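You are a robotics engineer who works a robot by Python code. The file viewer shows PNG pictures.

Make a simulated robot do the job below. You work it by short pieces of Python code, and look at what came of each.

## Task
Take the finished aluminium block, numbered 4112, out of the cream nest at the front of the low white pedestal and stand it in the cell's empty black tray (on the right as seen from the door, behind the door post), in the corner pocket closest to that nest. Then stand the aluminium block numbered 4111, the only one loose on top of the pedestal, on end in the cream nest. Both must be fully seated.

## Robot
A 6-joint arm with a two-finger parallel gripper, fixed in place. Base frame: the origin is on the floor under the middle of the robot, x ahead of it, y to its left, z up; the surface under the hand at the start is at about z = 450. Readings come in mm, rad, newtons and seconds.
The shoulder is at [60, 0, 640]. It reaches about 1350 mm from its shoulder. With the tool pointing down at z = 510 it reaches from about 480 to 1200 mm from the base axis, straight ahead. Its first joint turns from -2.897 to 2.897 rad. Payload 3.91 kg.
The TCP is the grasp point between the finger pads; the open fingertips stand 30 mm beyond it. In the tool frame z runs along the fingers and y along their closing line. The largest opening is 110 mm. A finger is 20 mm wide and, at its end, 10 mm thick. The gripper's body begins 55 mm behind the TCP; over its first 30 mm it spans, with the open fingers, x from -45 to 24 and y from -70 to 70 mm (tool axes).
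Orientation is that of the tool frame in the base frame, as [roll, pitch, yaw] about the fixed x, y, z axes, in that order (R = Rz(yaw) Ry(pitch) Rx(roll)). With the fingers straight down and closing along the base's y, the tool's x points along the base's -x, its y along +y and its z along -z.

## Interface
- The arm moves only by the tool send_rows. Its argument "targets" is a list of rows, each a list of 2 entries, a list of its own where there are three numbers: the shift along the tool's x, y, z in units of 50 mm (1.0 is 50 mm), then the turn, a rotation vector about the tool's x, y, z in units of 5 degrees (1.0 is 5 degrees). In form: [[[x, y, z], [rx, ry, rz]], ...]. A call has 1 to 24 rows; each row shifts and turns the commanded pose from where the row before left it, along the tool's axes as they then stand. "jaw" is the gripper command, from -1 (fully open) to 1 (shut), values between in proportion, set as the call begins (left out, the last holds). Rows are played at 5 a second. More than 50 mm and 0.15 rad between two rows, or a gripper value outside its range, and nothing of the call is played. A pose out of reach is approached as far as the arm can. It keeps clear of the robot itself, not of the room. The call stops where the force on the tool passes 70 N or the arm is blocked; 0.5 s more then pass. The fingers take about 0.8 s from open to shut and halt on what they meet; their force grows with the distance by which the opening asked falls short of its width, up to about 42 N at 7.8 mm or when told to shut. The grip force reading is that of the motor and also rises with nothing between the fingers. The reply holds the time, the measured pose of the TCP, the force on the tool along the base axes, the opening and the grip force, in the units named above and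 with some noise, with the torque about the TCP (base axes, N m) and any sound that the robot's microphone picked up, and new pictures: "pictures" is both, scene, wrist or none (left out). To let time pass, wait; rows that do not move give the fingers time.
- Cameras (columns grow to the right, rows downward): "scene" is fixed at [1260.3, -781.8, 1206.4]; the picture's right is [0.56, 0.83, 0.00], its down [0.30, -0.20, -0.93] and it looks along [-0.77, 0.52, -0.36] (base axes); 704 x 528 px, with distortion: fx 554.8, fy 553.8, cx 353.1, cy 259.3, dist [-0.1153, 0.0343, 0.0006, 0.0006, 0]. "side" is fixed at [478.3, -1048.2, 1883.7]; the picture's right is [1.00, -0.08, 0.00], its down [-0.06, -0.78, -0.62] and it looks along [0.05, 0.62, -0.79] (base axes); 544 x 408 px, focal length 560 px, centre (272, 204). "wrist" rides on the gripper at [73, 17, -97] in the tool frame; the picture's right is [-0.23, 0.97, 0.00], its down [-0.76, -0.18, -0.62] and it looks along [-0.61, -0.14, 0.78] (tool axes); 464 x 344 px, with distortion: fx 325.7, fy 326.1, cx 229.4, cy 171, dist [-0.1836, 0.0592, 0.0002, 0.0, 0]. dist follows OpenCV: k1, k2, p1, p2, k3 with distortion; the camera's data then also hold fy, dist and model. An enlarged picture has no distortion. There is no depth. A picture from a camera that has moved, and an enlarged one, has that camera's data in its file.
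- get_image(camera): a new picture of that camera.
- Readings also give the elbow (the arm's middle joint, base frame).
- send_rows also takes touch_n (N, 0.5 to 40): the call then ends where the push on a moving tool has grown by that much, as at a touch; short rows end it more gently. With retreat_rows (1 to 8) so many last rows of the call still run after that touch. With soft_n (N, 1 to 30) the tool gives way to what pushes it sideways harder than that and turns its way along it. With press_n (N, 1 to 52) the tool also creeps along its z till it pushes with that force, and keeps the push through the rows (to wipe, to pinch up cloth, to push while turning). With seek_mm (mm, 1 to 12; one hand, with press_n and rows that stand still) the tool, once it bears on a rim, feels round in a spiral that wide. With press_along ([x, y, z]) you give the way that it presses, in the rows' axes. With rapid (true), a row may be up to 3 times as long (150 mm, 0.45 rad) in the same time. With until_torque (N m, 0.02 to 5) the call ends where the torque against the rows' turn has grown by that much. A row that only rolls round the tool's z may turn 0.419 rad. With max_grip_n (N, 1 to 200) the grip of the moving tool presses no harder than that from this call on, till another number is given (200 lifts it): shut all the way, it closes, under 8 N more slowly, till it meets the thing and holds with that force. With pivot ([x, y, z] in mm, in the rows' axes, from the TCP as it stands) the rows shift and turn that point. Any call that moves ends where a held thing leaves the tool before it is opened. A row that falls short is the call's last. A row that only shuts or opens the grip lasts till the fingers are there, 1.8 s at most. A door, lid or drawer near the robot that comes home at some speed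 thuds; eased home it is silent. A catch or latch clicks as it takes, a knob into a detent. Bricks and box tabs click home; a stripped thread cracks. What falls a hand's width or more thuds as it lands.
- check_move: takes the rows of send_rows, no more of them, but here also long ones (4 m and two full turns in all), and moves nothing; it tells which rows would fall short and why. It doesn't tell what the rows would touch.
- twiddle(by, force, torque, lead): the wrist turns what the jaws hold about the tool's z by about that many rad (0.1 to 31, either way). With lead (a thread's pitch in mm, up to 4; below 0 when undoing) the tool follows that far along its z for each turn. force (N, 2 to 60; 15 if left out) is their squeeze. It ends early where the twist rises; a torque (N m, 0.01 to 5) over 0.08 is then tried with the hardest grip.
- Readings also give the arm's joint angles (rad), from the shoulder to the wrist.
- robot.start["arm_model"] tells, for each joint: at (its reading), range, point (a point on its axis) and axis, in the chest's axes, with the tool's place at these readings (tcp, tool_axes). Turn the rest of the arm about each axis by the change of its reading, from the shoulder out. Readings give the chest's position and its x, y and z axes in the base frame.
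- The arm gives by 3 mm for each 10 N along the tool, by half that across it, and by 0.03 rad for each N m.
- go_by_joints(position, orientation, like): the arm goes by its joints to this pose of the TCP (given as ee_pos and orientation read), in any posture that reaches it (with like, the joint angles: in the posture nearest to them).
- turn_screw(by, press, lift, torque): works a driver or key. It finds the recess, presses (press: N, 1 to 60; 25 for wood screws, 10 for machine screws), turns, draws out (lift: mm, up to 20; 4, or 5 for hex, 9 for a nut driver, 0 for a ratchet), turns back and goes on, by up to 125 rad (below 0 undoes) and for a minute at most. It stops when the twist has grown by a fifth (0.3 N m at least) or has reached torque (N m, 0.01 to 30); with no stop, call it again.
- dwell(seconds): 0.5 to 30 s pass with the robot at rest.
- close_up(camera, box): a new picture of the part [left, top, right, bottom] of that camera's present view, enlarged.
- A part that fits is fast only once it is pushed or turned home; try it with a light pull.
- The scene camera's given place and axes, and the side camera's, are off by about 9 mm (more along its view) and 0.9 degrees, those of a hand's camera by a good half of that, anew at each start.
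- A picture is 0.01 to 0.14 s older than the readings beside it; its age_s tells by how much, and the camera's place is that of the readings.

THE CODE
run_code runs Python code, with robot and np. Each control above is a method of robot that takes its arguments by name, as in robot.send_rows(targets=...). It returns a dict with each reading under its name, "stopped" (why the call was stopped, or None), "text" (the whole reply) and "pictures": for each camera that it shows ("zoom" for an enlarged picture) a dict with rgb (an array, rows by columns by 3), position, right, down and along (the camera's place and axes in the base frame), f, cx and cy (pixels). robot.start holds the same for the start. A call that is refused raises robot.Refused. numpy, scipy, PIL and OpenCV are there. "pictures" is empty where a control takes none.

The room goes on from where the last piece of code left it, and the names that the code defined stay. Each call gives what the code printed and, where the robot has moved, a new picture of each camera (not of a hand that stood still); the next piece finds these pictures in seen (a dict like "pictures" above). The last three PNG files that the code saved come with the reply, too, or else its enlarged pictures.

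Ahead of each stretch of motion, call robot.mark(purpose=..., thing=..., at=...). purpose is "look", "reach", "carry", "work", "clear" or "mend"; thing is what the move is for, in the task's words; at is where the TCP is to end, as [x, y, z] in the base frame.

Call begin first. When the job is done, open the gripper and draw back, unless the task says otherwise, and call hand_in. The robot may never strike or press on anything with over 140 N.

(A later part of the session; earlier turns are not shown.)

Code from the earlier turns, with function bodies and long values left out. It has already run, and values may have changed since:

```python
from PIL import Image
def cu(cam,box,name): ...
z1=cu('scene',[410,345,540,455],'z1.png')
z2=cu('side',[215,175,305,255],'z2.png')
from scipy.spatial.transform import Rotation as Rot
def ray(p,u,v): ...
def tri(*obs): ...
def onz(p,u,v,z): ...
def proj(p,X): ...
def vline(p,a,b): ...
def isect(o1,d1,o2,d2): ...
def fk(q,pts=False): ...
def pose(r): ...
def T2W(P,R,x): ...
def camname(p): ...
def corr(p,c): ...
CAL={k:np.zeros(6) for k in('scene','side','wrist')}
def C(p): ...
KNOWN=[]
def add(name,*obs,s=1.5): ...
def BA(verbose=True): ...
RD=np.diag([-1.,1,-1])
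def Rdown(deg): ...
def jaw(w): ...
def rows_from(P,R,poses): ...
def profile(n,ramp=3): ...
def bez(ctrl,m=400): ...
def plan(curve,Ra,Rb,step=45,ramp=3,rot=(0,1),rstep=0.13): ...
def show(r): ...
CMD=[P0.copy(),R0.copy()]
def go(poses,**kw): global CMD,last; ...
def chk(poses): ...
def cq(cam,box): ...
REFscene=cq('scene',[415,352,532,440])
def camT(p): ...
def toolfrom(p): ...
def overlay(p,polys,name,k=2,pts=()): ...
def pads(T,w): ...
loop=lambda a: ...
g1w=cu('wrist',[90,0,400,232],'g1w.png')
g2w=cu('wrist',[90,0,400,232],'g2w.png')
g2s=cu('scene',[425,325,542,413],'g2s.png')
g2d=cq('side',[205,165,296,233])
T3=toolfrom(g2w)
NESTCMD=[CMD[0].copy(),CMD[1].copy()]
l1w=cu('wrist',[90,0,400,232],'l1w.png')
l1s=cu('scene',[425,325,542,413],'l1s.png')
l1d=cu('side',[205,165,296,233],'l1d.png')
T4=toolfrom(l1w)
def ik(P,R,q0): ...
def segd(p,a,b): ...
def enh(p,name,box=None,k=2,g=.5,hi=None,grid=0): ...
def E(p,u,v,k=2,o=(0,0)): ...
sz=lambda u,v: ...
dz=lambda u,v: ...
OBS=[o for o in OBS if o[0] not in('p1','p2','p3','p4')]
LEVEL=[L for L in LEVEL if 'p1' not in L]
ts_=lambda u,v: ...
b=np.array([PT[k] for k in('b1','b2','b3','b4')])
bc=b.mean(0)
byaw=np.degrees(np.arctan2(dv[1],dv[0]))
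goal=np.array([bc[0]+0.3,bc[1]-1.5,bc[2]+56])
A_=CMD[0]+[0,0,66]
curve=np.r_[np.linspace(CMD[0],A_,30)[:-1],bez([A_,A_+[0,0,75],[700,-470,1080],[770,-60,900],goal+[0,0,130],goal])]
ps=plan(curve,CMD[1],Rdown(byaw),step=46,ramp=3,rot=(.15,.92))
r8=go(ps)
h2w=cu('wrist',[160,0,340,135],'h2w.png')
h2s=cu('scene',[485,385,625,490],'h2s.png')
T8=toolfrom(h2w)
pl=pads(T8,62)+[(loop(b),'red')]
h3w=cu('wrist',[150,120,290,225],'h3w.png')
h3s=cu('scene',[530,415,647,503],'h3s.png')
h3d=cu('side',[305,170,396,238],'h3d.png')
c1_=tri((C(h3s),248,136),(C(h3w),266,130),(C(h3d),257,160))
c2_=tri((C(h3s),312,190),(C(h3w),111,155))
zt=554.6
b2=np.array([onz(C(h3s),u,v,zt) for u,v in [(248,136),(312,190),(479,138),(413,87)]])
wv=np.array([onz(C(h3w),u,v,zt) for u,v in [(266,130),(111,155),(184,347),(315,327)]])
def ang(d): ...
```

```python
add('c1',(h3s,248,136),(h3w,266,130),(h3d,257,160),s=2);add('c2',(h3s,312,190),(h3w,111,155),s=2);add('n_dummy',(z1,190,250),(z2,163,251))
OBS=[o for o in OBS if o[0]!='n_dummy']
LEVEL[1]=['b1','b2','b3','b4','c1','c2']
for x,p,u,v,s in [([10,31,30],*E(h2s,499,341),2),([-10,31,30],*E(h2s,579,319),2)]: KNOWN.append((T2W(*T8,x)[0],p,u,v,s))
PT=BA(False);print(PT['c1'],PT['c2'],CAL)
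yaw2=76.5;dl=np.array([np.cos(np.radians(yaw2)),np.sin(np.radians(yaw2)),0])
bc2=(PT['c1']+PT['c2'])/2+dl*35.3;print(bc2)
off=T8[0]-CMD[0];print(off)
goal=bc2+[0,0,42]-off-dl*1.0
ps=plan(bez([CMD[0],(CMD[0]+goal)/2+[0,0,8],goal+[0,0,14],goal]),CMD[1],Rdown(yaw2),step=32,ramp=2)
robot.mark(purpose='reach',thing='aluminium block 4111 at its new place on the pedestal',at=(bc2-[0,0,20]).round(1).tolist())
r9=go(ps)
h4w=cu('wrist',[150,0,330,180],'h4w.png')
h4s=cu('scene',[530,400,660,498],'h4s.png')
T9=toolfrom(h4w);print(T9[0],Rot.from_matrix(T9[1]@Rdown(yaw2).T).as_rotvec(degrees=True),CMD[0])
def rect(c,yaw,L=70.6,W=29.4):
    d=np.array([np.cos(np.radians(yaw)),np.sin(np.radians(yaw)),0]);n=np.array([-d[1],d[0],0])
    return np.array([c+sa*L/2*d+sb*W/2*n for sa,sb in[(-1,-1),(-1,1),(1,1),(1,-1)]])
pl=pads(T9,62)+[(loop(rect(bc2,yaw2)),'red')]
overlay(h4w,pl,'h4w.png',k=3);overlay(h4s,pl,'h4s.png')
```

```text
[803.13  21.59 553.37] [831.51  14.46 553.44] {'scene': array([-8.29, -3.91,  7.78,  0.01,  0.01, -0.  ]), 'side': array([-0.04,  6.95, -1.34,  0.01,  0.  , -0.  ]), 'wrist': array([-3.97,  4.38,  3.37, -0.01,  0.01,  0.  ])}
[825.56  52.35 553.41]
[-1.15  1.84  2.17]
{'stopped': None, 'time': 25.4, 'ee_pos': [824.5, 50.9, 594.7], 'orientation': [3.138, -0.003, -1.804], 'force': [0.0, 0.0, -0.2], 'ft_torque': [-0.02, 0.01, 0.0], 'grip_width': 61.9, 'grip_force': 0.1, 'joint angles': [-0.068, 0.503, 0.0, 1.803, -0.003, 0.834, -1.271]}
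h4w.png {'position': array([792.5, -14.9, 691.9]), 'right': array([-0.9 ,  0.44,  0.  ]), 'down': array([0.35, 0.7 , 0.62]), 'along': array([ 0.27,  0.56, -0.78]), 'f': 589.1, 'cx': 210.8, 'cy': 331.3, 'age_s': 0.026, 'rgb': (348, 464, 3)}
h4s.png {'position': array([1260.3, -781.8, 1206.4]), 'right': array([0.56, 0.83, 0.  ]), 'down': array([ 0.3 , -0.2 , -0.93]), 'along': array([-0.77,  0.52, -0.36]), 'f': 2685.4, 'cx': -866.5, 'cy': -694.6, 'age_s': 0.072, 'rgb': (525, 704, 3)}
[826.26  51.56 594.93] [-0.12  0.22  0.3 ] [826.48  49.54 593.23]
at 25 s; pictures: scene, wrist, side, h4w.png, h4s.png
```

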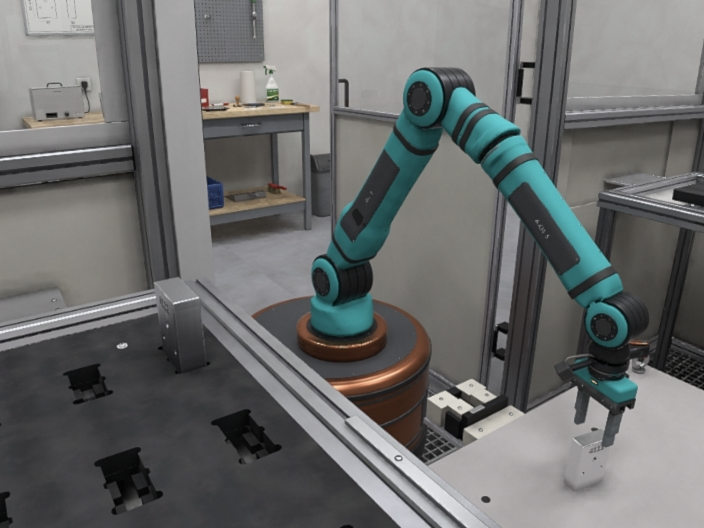

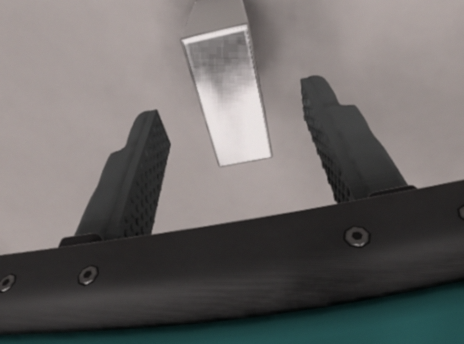

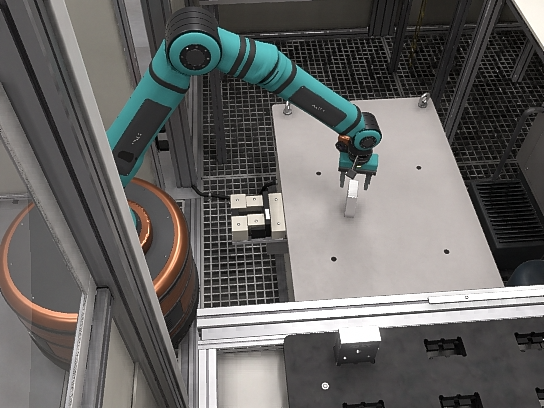

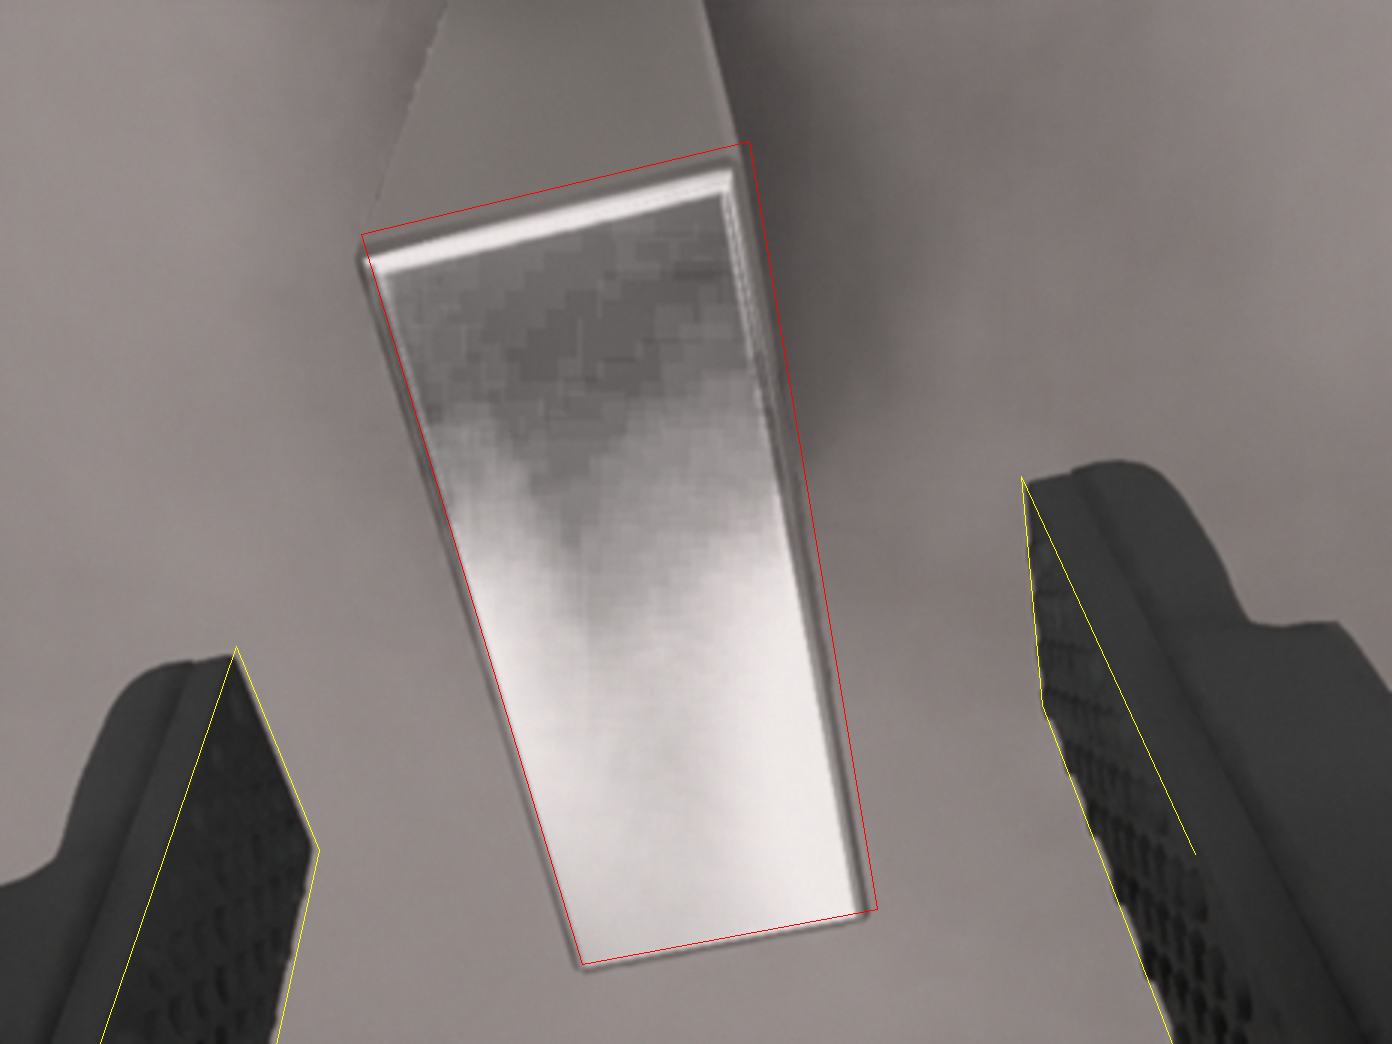

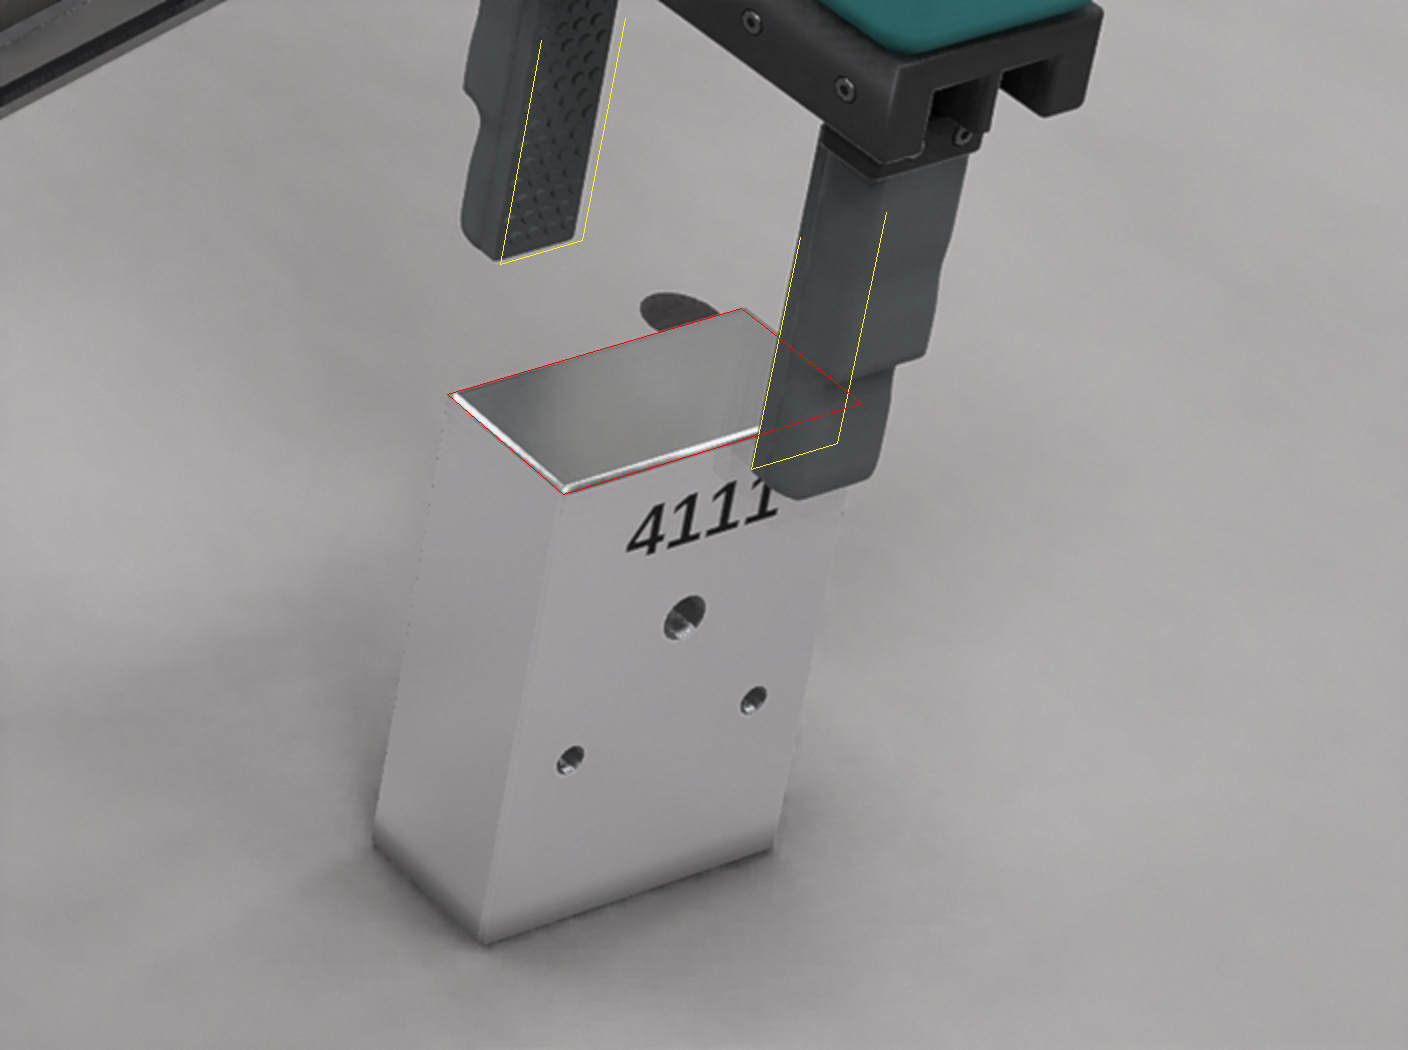

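```python
wv=np.array([onz(C(h4w),*E(h4w,u,v,3)[1:],553.4) for u,v in [(356,254),(741,158),(869,919),(578,971)]])
print(wv,ang(wv[2]+wv[3]-wv[0]-wv[1]));rel=wv.mean(0)-T9[0];print(rel,T9[1].T@rel)
goal=CMD[0]+np.array([rel[0],rel[1],rel[2]-19.8])-dl*0.5
print(goal)
assert np.abs(rel[:2]).max()<4
ps=plan(bez([CMD[0],[goal[0],goal[1],CMD[0][2]-15],goal]),CMD[1],Rdown(yaw2),step=26,ramp=2)
r10=go(ps)
g3w=cu('wrist',[90,0,400,232],'g3w.png')
g3s=cu('scene',[530,400,660,498],'g3s.png')
T10=toolfrom(g3w);print(T10[0],Rot.from_matrix(T10[1]@Rdown(yaw2).T).as_rotvec(degrees=True),CMD[0])
Image.fromarray(np.concatenate([g1w['rgb'],g3w['rgb']],1)).resize((1392,522),Image.BICUBIC).save('g3w.png')
```

```text
[[832.69  15.58 553.4 ]
 [804.03  22.23 553.4 ]
 [820.66  90.76 553.4 ]
 [848.9   83.75 553.4 ]] 76.49134457686183
[  0.31   1.51 -41.53] [-1.67 -0.09 41.53]
[826.67  50.57 531.9 ]
{'stopped': None, 'time': 26.7, 'ee_pos': [825.4, 51.8, 535.1], 'orientation': [3.14, -0.001, -1.804], 'force': [0.5, 1.1, -0.4], 'ft_torque': [0.02, 0.02, 0.03], 'grip_width': 61.9, 'grip_force': 0.1, 'joint angles': [-0.068, 0.567, 0.0, 1.826, -0.002, 0.745, -1.271]}
g3w.png {'position': array([792.5, -15.1, 632.3]), 'right': array([-0.9 ,  0.45,  0.  ]), 'down': array([0.35, 0.7 , 0.62]), 'along': array([ 0.28,  0.56, -0.78]), 'f': 443.4, 'cx': 206.7, 'cy': 258.7, 'age_s': 0.043, 'rgb': (348, 464, 3)}
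g3s.png {'position': array([1260.3, -781.8, 1206.4]), 'right': array([0.56, 0.83, 0.  ]), 'down': array([ 0.3 , -0.2 , -0.93]), 'along': array([-0.77,  0.52, -0.36]), 'f': 2685.4, 'cx': -866.5, 'cy': -694.6, 'age_s': 0.123, 'rgb': (525, 704, 3)}
[826.4   51.53 535.5 ] [-0.01  0.15  0.27] [826.67  50.57 531.9 ]
at 27 s; pictures: scene, wrist, side, g3s.png, g3w.png
```

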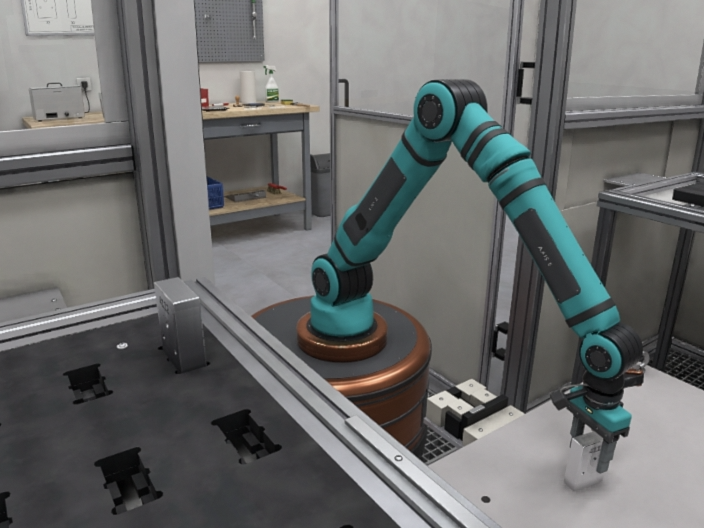

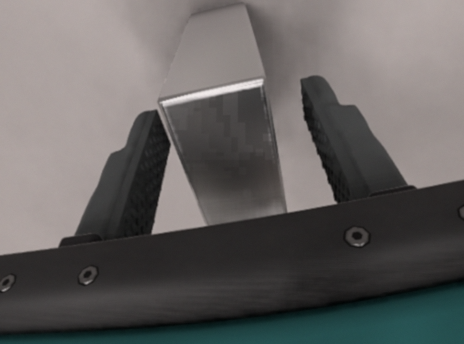

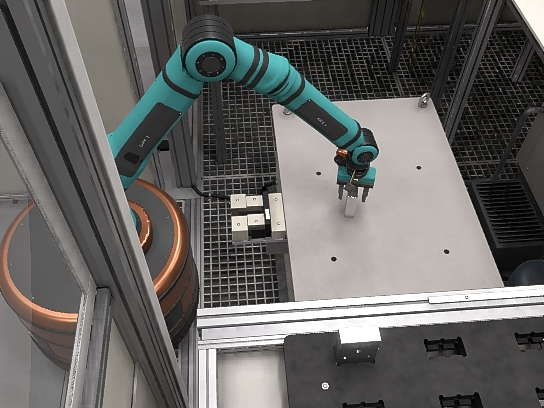

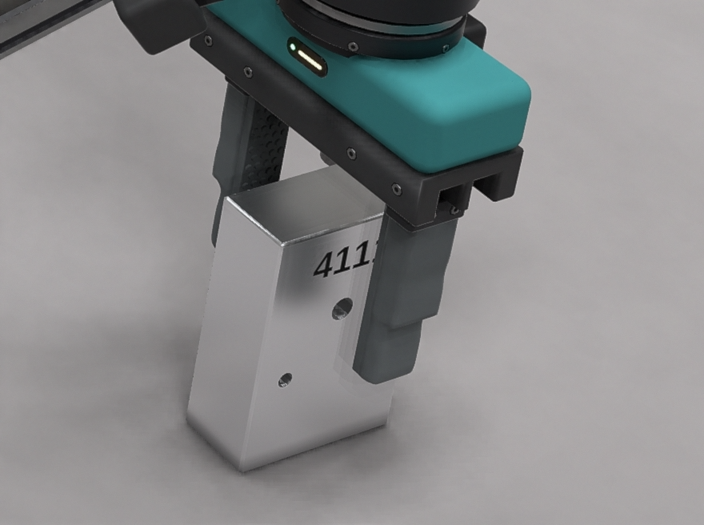

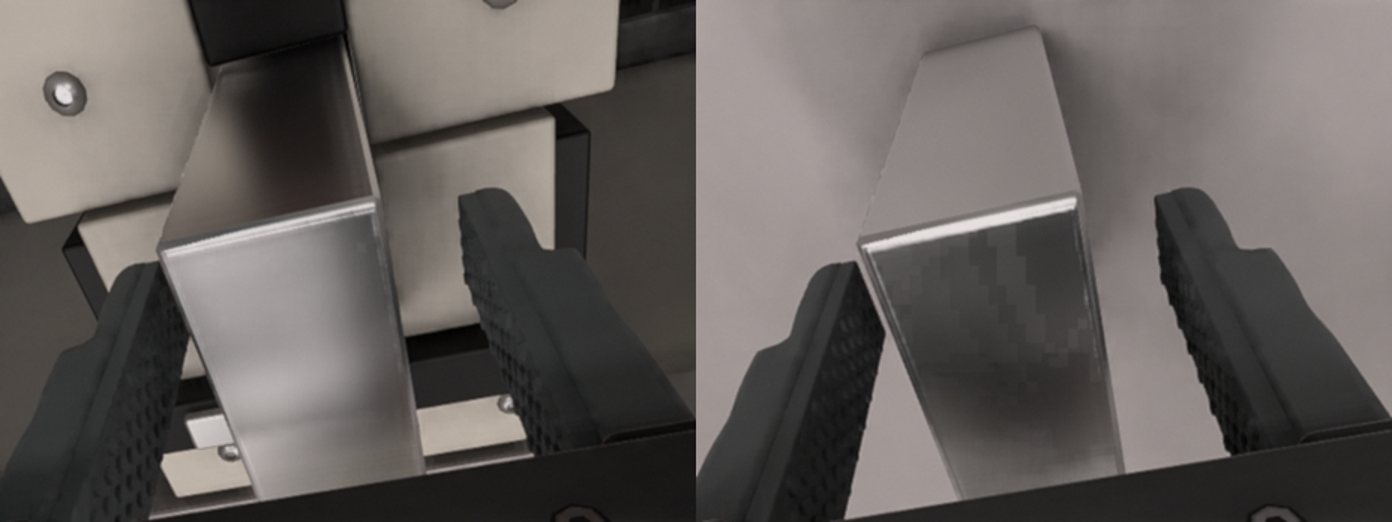

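```python
r11=go([(CMD[0].copy(),CMD[1].copy())],jaw=1)
g4w=cq('wrist',[90,0,400,232]);T11=toolfrom(g4w);print(T11[0])
Image.fromarray(np.concatenate([l1w['rgb'],g4w['rgb']],1)).resize((1392,522),Image.BICUBIC).save('g4w.png')
print('bar top',tri((C(z1),503,248),(C(z2),311,83)),tri((C(z1),392,291),(C(z2),316,175)))
goal=NESTCMD[0]+[0,0,45]
ps=plan(bez([CMD[0],CMD[0]+[0,0,95],[665,57,635],goal+[-8,0,85],goal+[0,0,45],goal]),CMD[1],Rdown(0),step=38,ramp=3,rot=(.04,.88),rstep=.14)
for P,R in ps: print(P,round(np.degrees(np.arctan2(-R[1,0],-R[0,0])),1))
chk(ps)
```

```text
{'stopped': None, 'time': 27.2, 'ee_pos': [825.2, 51.5, 534.7], 'orientation': [3.14, -0.001, -1.804], 'force': [-1.5, -0.1, 0.9], 'ft_torque': [0.02, -0.02, -0.03], 'grip_width': 29.9, 'grip_force': 41.7, 'joint angles': [-0.066, 0.569, 0.0, 1.826, -0.002, 0.745, -1.271]}
[826.26  51.11 535.07]
bar top (array([564.3 , 133.43, 467.91]), [0.2, 0.2]) (array([561.64,  55.08, 471.65]), [0.1, 0.1])
[826.34  50.58 538.53] 76.5
[822.01  50.75 555.61] 74.7
[805.17  51.42 578.64] 68.2
[777.57  52.51 596.83] 60.7
[746.76  53.73 608.98] 53.3
[714.69  55.   617.35] 45.8
[682.04  56.29 623.07] 38.3
[649.08  57.6  626.62] 30.9
[615.97  58.91 628.08] 23.4
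[582.84  60.24 627.1 ] 15.9
[550.04  61.56 622.48] 8.5
[519.38  62.82 610.38] 1.0
[503.59  63.51 587.24] -0.0
[502.18  63.6  569.64] -0.0
[502.2  63.6 563. ] -0.0
15 every row is in reach
at 27 s; pictures: scene, wrist, side, g4w.png
```

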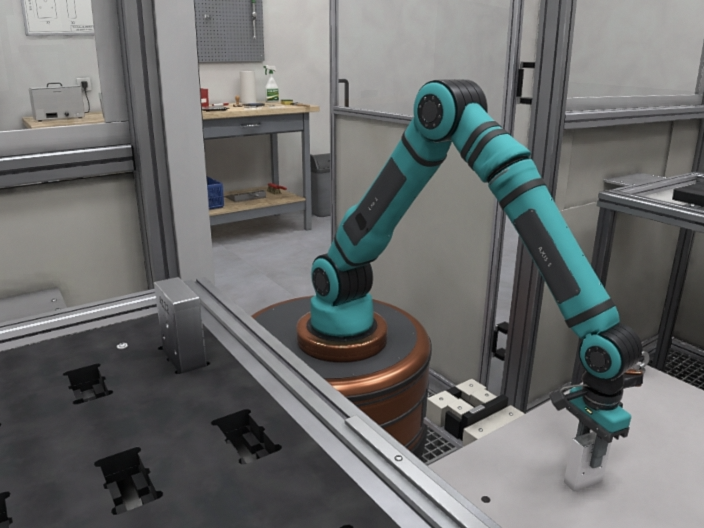

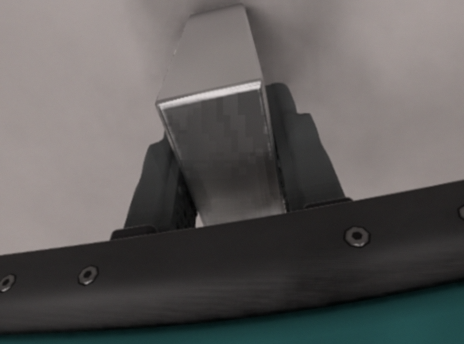

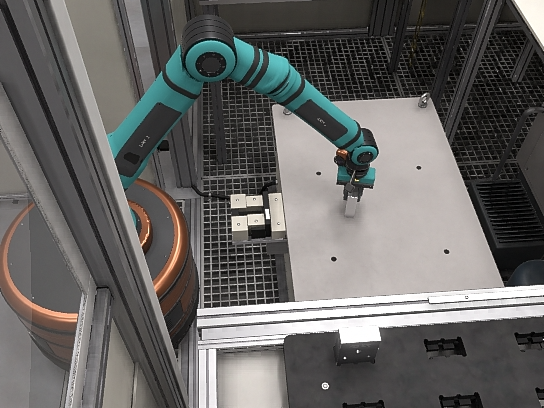

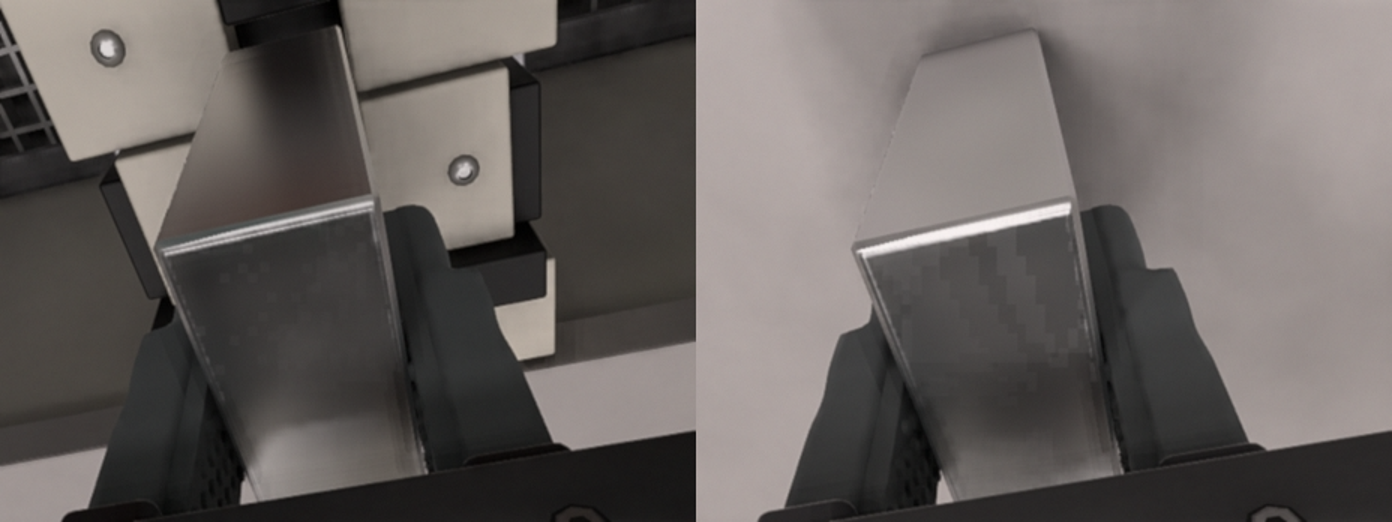

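```python
robot.mark(purpose='carry',thing='aluminium block 4111 to the cream nest',at=(NESTCMD[0]+[0,1.7,1]).round(1).tolist())
r12=go(ps)
m1w=cq('wrist',[90,0,400,232]);m1s=cq('scene',[425,325,542,413]);m1d=cq('side',[205,165,296,233])
T12=toolfrom(m1w);print(T12[0],Rot.from_matrix(T12[1]@RD.T).as_rotvec(degrees=True),T4[0])
def pair(p,q,name,box=None,k=1.5):
    A,B=p['rgb'],q['rgb']
    if box: A,B=[x[box[1]:box[3],box[0]:box[2]] for x in(A,B)]
    c=np.concatenate([A,B],1);Image.fromarray(c).resize((int(c.shape[1]*k),int(c.shape[0]*k)),Image.BICUBIC).save(name)
pair(l1w,m1w,'p1.png');pair(l1s,m1s,'p2.png',[130,250,430,520],2.5);pair(l1d,m1d,'p3.png',[150,180,400,360],3)
```

```text
{'stopped': None, 'time': 30.7, 'ee_pos': [501.5, 64.1, 566.2], 'orientation': [-3.14, 0.0, -3.137], 'force': [0.9, -0.3, -5.5], 'ft_torque': [-0.01, 0.0, -0.01], 'grip_width': 30.0, 'grip_force': 41.8, 'joint angles': [-0.145, 0.134, 0.0, 2.475, -0.003, 0.529, 0.145]}
[501.78  63.88 565.01] [-0.05  0.    0.29] [501.07  65.84 564.14]
at 31 s; pictures: scene, wrist, side, p1.png, p2.png, p3.png
```

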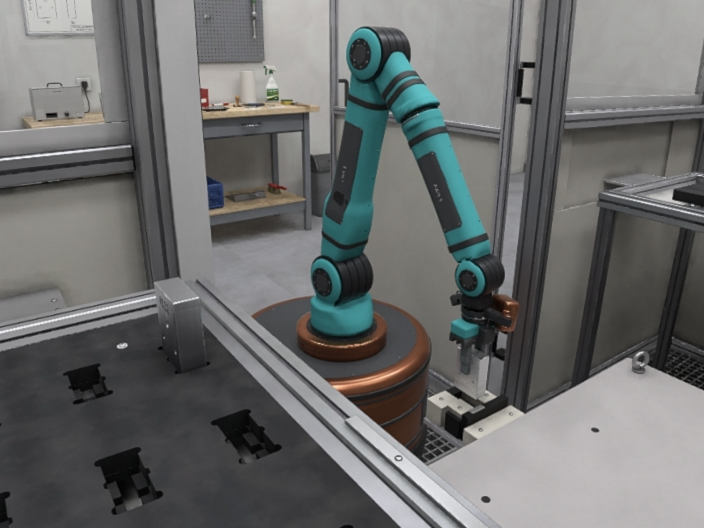

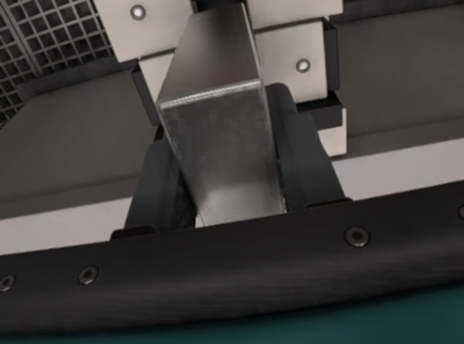

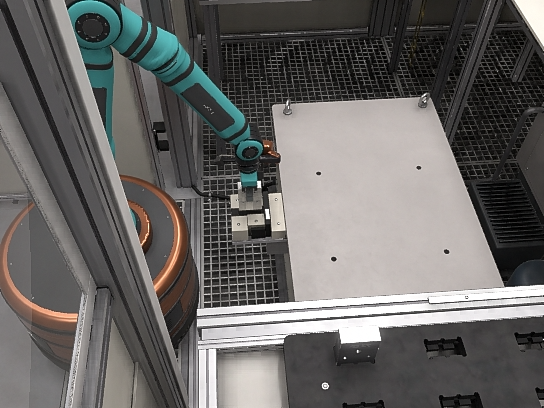

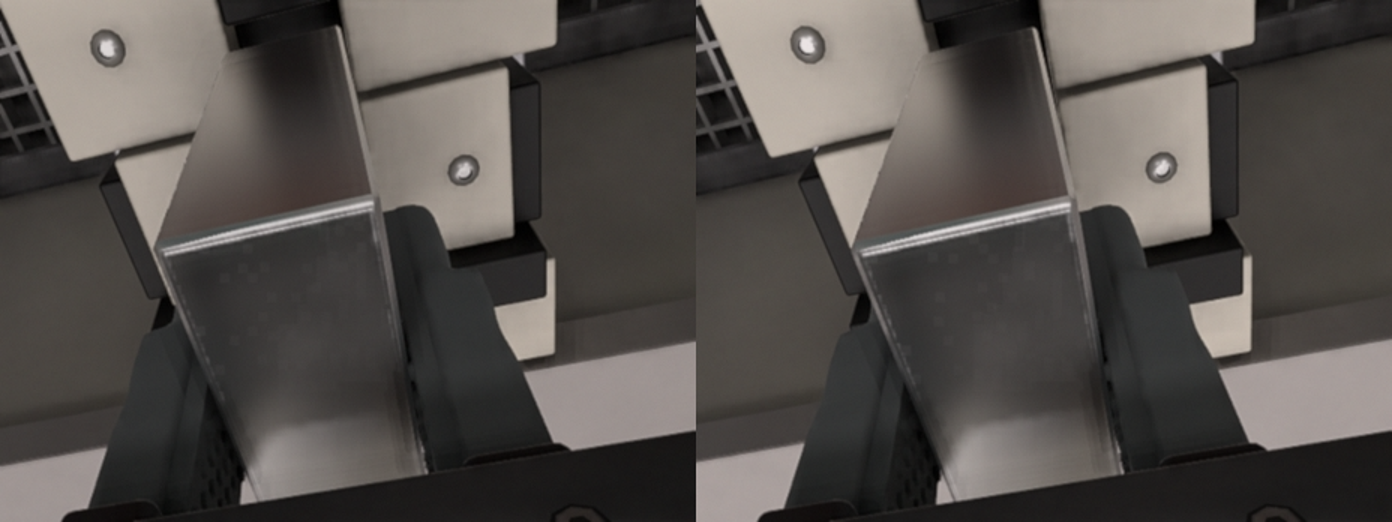

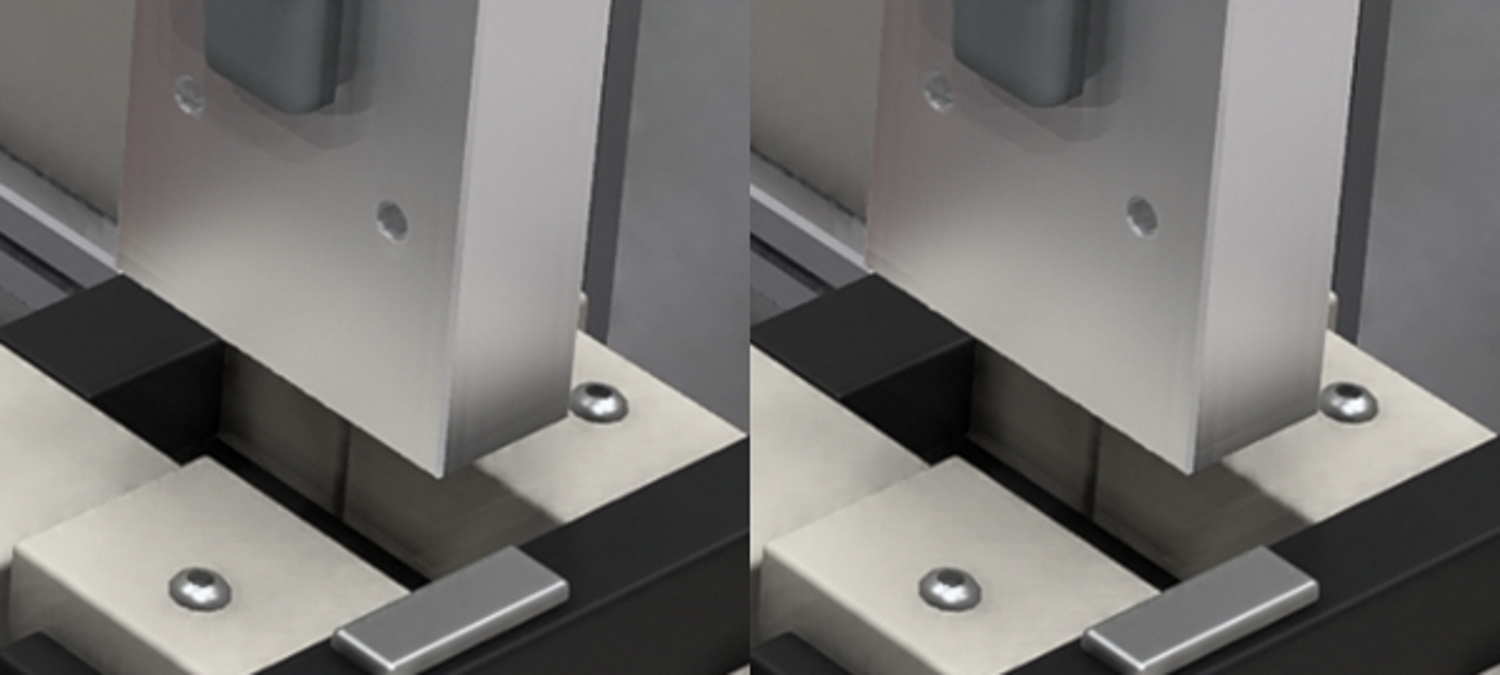

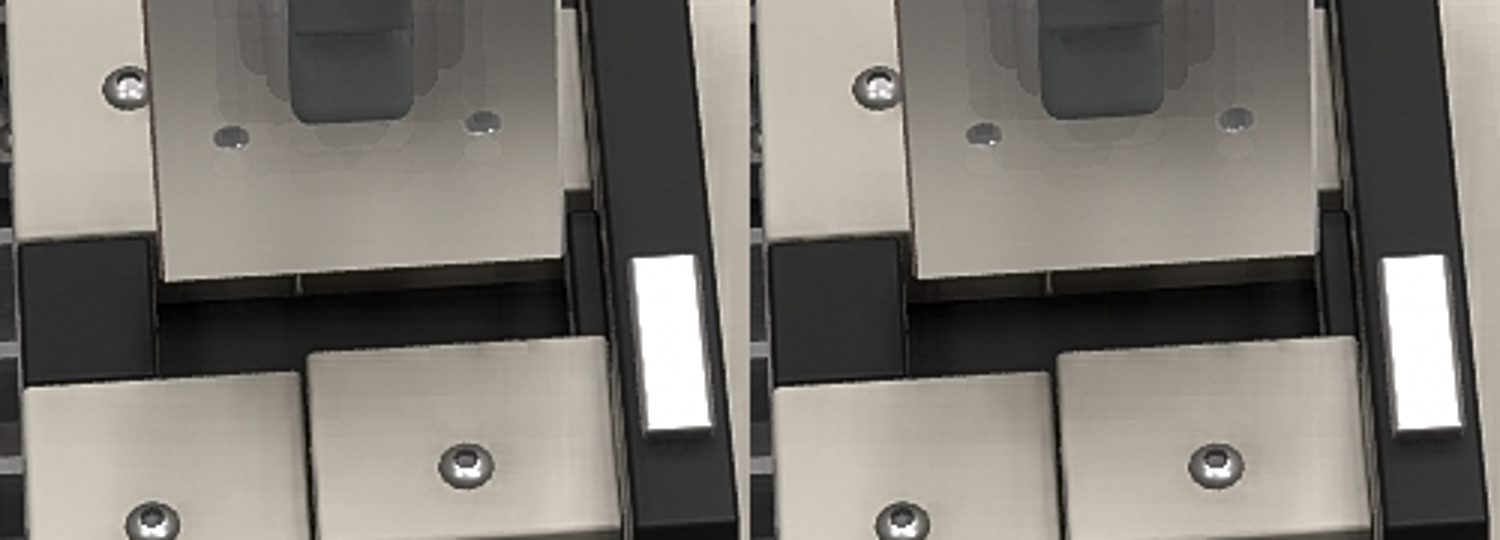

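```python
base=CMD[0]+[0,0.5,0]
ds=[5,10,15,20,25,30,35,40,43,45,47,48.5,50]
robot.mark(purpose='carry',thing='aluminium block 4111 into the cream nest',at=[502,65.3,519.5])
r13=go([(base-[0,0,d],CMD[1].copy()) for d in ds],touch_n=8)
m2w=cq('wrist',[90,0,400,232]);m2s=cq('scene',[425,325,542,413]);m2d=cq('side',[205,165,296,233])
T13=toolfrom(m2w);print(T13[0],Rot.from_matrix(T13[1]@RD.T).as_rotvec(degrees=True),T3[0])
pair(g2w,m2w,'p1.png');pair(g2s,m2s,'p2.png',[130,200,430,520],2.5);pair(g2d,m2d,'p3.png',[150,140,400,360],3)
```

```text
{'stopped': "stopped in row 13: the force on the tool changed by as much as was asked; the commanded pose now lies on the row's line, as far along as the tool got", 'time': 33.9, 'ee_pos': [500.9, 65.1, 519.1], 'orientation': [-3.14, -0.002, -3.137], 'force': [-0.8, -0.1, -6.0], 'ft_torque': [0.05, 0.03, 0.01], 'grip_width': 30.0, 'grip_force': 42.1, 'joint angles': [-0.147, 0.225, 0.0, 2.494, -0.003, 0.421, 0.147]}
time: 33.9
ee_pos: [500.9, 65.1, 519.1]
orientation: [-3.14, -0.002, -3.137]
force: [-0.8, -0.1, -6.0]
ft_torque: [0.05, 0.03, 0.01]
grip_width: 30.0
grip_force: 42.1
joint angles: [-0.147, 0.225, 0.0, 2.494, -0.003, 0.421, 0.147]
elbow: [236.3, 27.9, 1203.7]
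joints allow a turn about the tool's z of: [2.793, -3.142]
chest position: [62.4, 1.2, 639.0]
chest axes: [[1.0, 0.0, -0.0035], [0.0, 1.0, -0.0004], [0.0035, 0.0004, 1.0]]
stopped in row 13: the force on the tool changed by as much as was asked; the commanded pose now lies on the row's line, as far along as the tool got
[500.43  65.48 518.64] [-0.02  0.13  0.17] [501.89  65.35 518.97]
at 34 s; pictures: scene, wrist, side, p1.png, p2.png, p3.png
```

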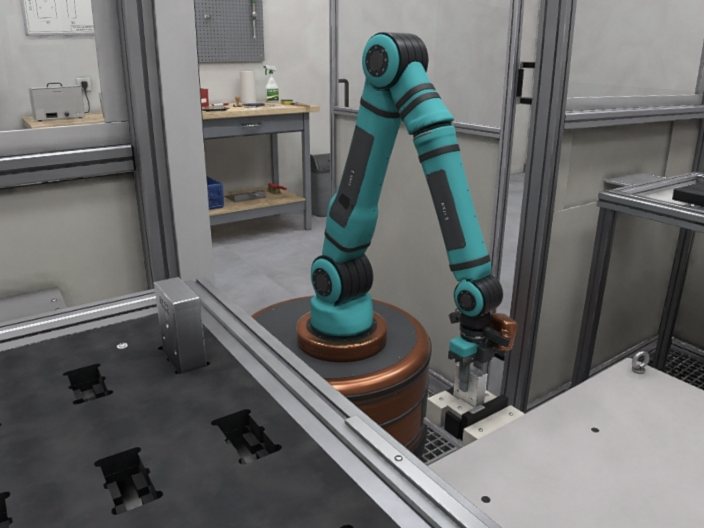

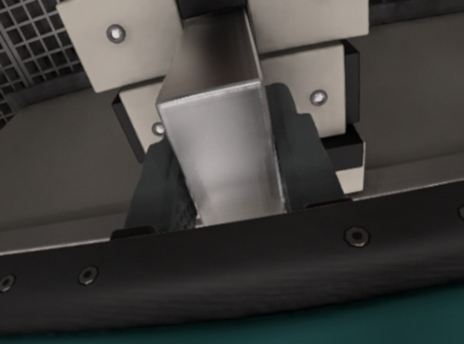

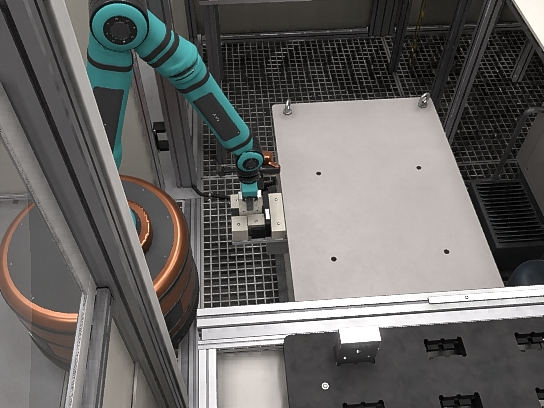

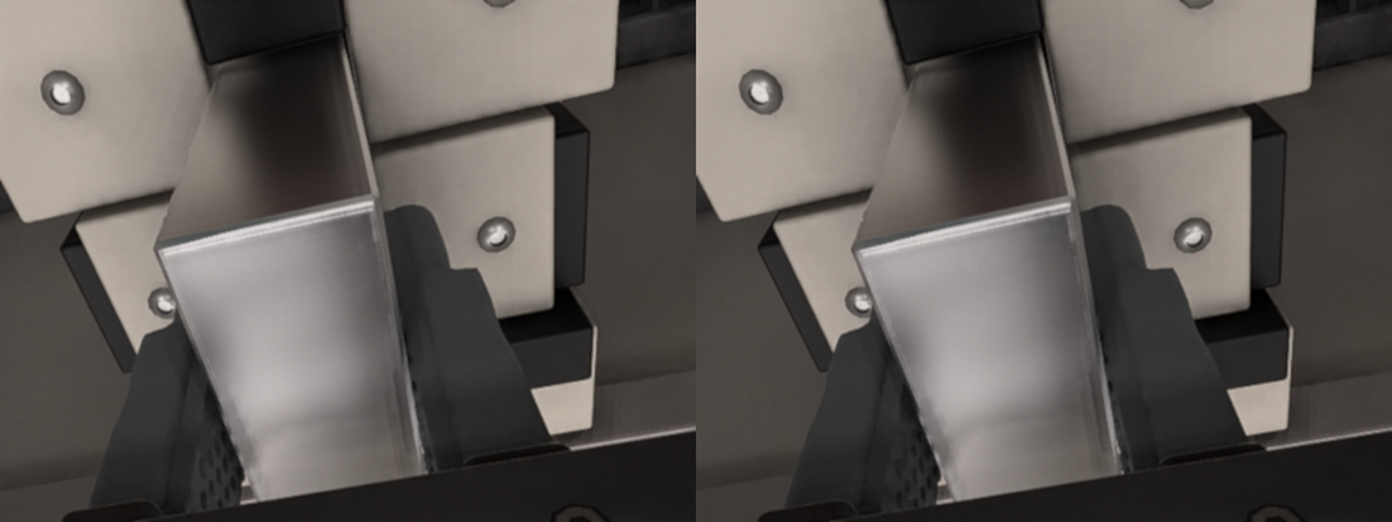

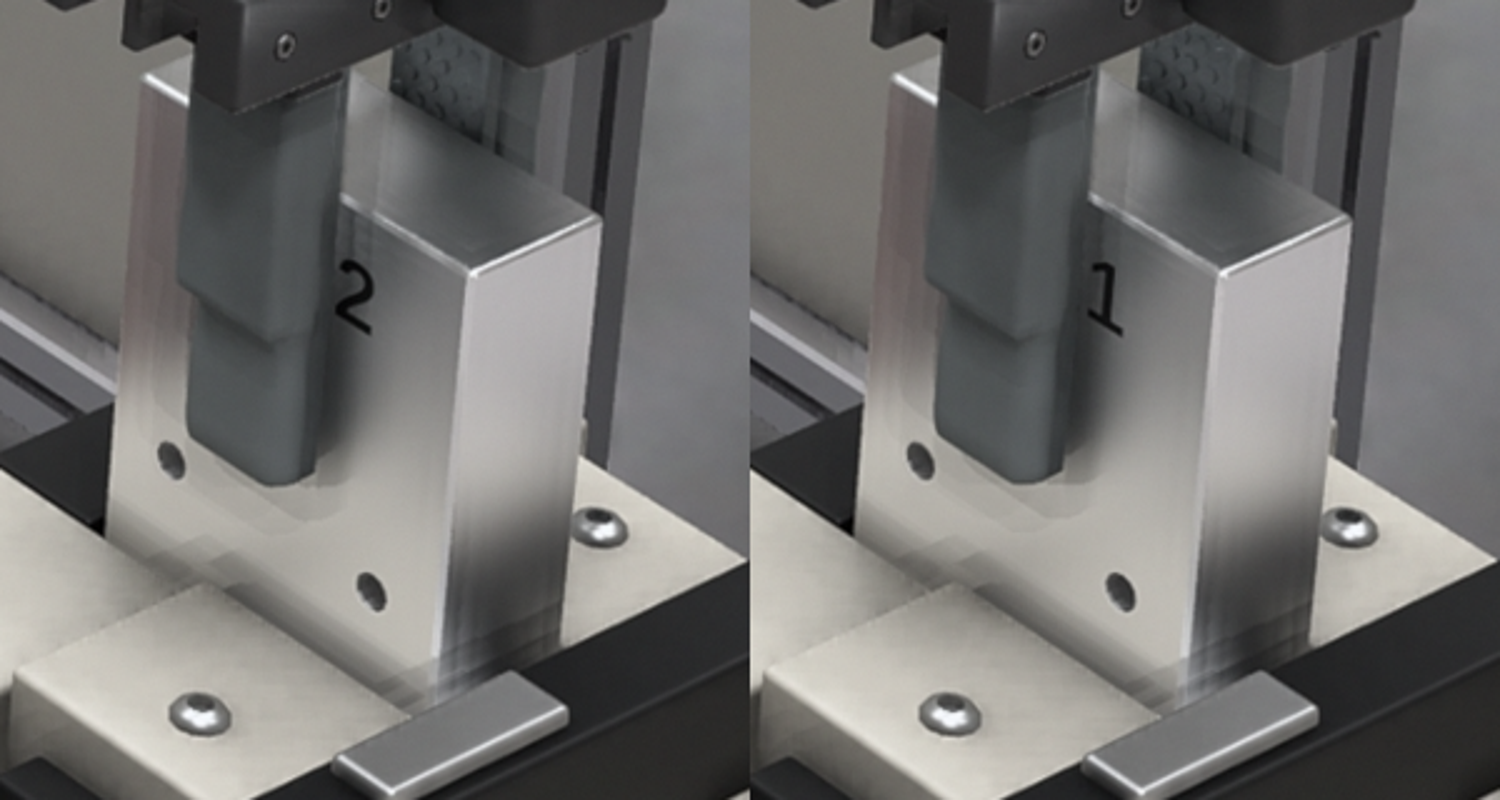

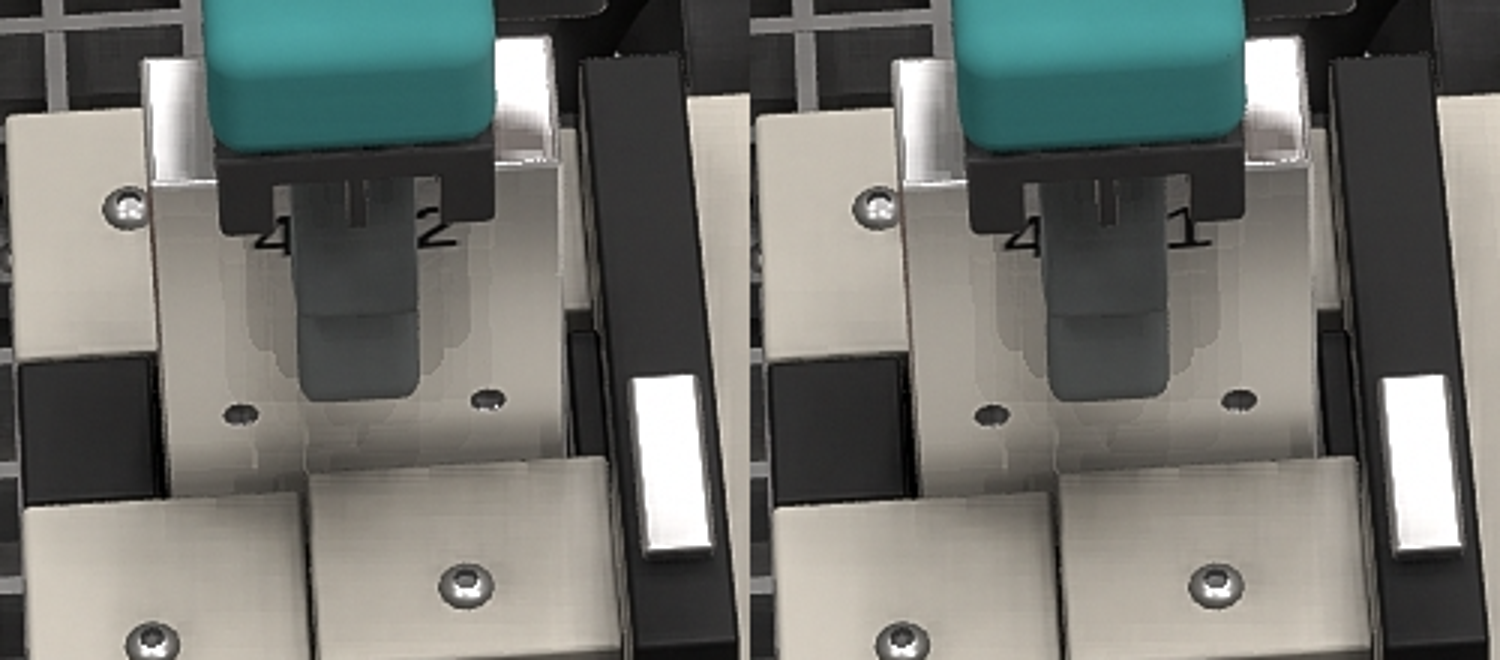

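```python
goal=CMD[0]+[25,0,170]
robot.mark(purpose='clear',thing='aluminium block 4111 in the cream nest',at=goal.round(1).tolist())
ps=[(CMD[0].copy(),CMD[1].copy())]+plan(bez([CMD[0],CMD[0]+[0,0,80],CMD[0]+[0,0,120],goal]),CMD[1],CMD[1],step=40,ramp=2.5)
r14=go(ps,jaw=-1)
f1=cq('scene',[415,352,532,440]);f2=cq('side',[210,180,300,248])
pair(REFscene,f1,'p1.png',k=1)
f3=cu('scene',[110,265,260,385],'p2.png');f4=cu('side',[310,310,401,378],'p3.png')
for u,v in [((171,109),None)]: pass
```

```text
{'stopped': None, 'time': 36.7, 'ee_pos': [525.9, 66.5, 690.9], 'orientation': [-3.139, -0.004, -3.139], 'force': [-0.2, -1.1, -0.3], 'ft_torque': [0.0, 0.01, -0.01], 'grip_width': 109.9, 'grip_force': 0.0, 'joint angles': [-0.14, -0.019, 0.0, 2.334, -0.002, 0.827, 0.138]}
p2.png {'position': array([1260.3, -781.8, 1206.4]), 'right': array([0.56, 0.83, 0.  ]), 'down': array([ 0.3 , -0.2 , -0.93]), 'along': array([-0.77,  0.52, -0.36]), 'f': 2354.7, 'cx': 1081.1, 'cy': -24.5, 'age_s': 0.062, 'rgb': (525, 704, 3)}
p3.png {'position': array([  478.3, -1048.2,  1883.7]), 'right': array([ 1.  , -0.08,  0.  ]), 'down': array([-0.06, -0.78, -0.62]), 'along': array([ 0.05,  0.62, -0.79]), 'f': 3350.6, 'cx': -227.2, 'cy': -632.9, 'age_s': 0.106, 'rgb': (408, 544, 3)}
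at 37 s; pictures: scene, wrist, side, p1.png, p2.png, p3.png
```

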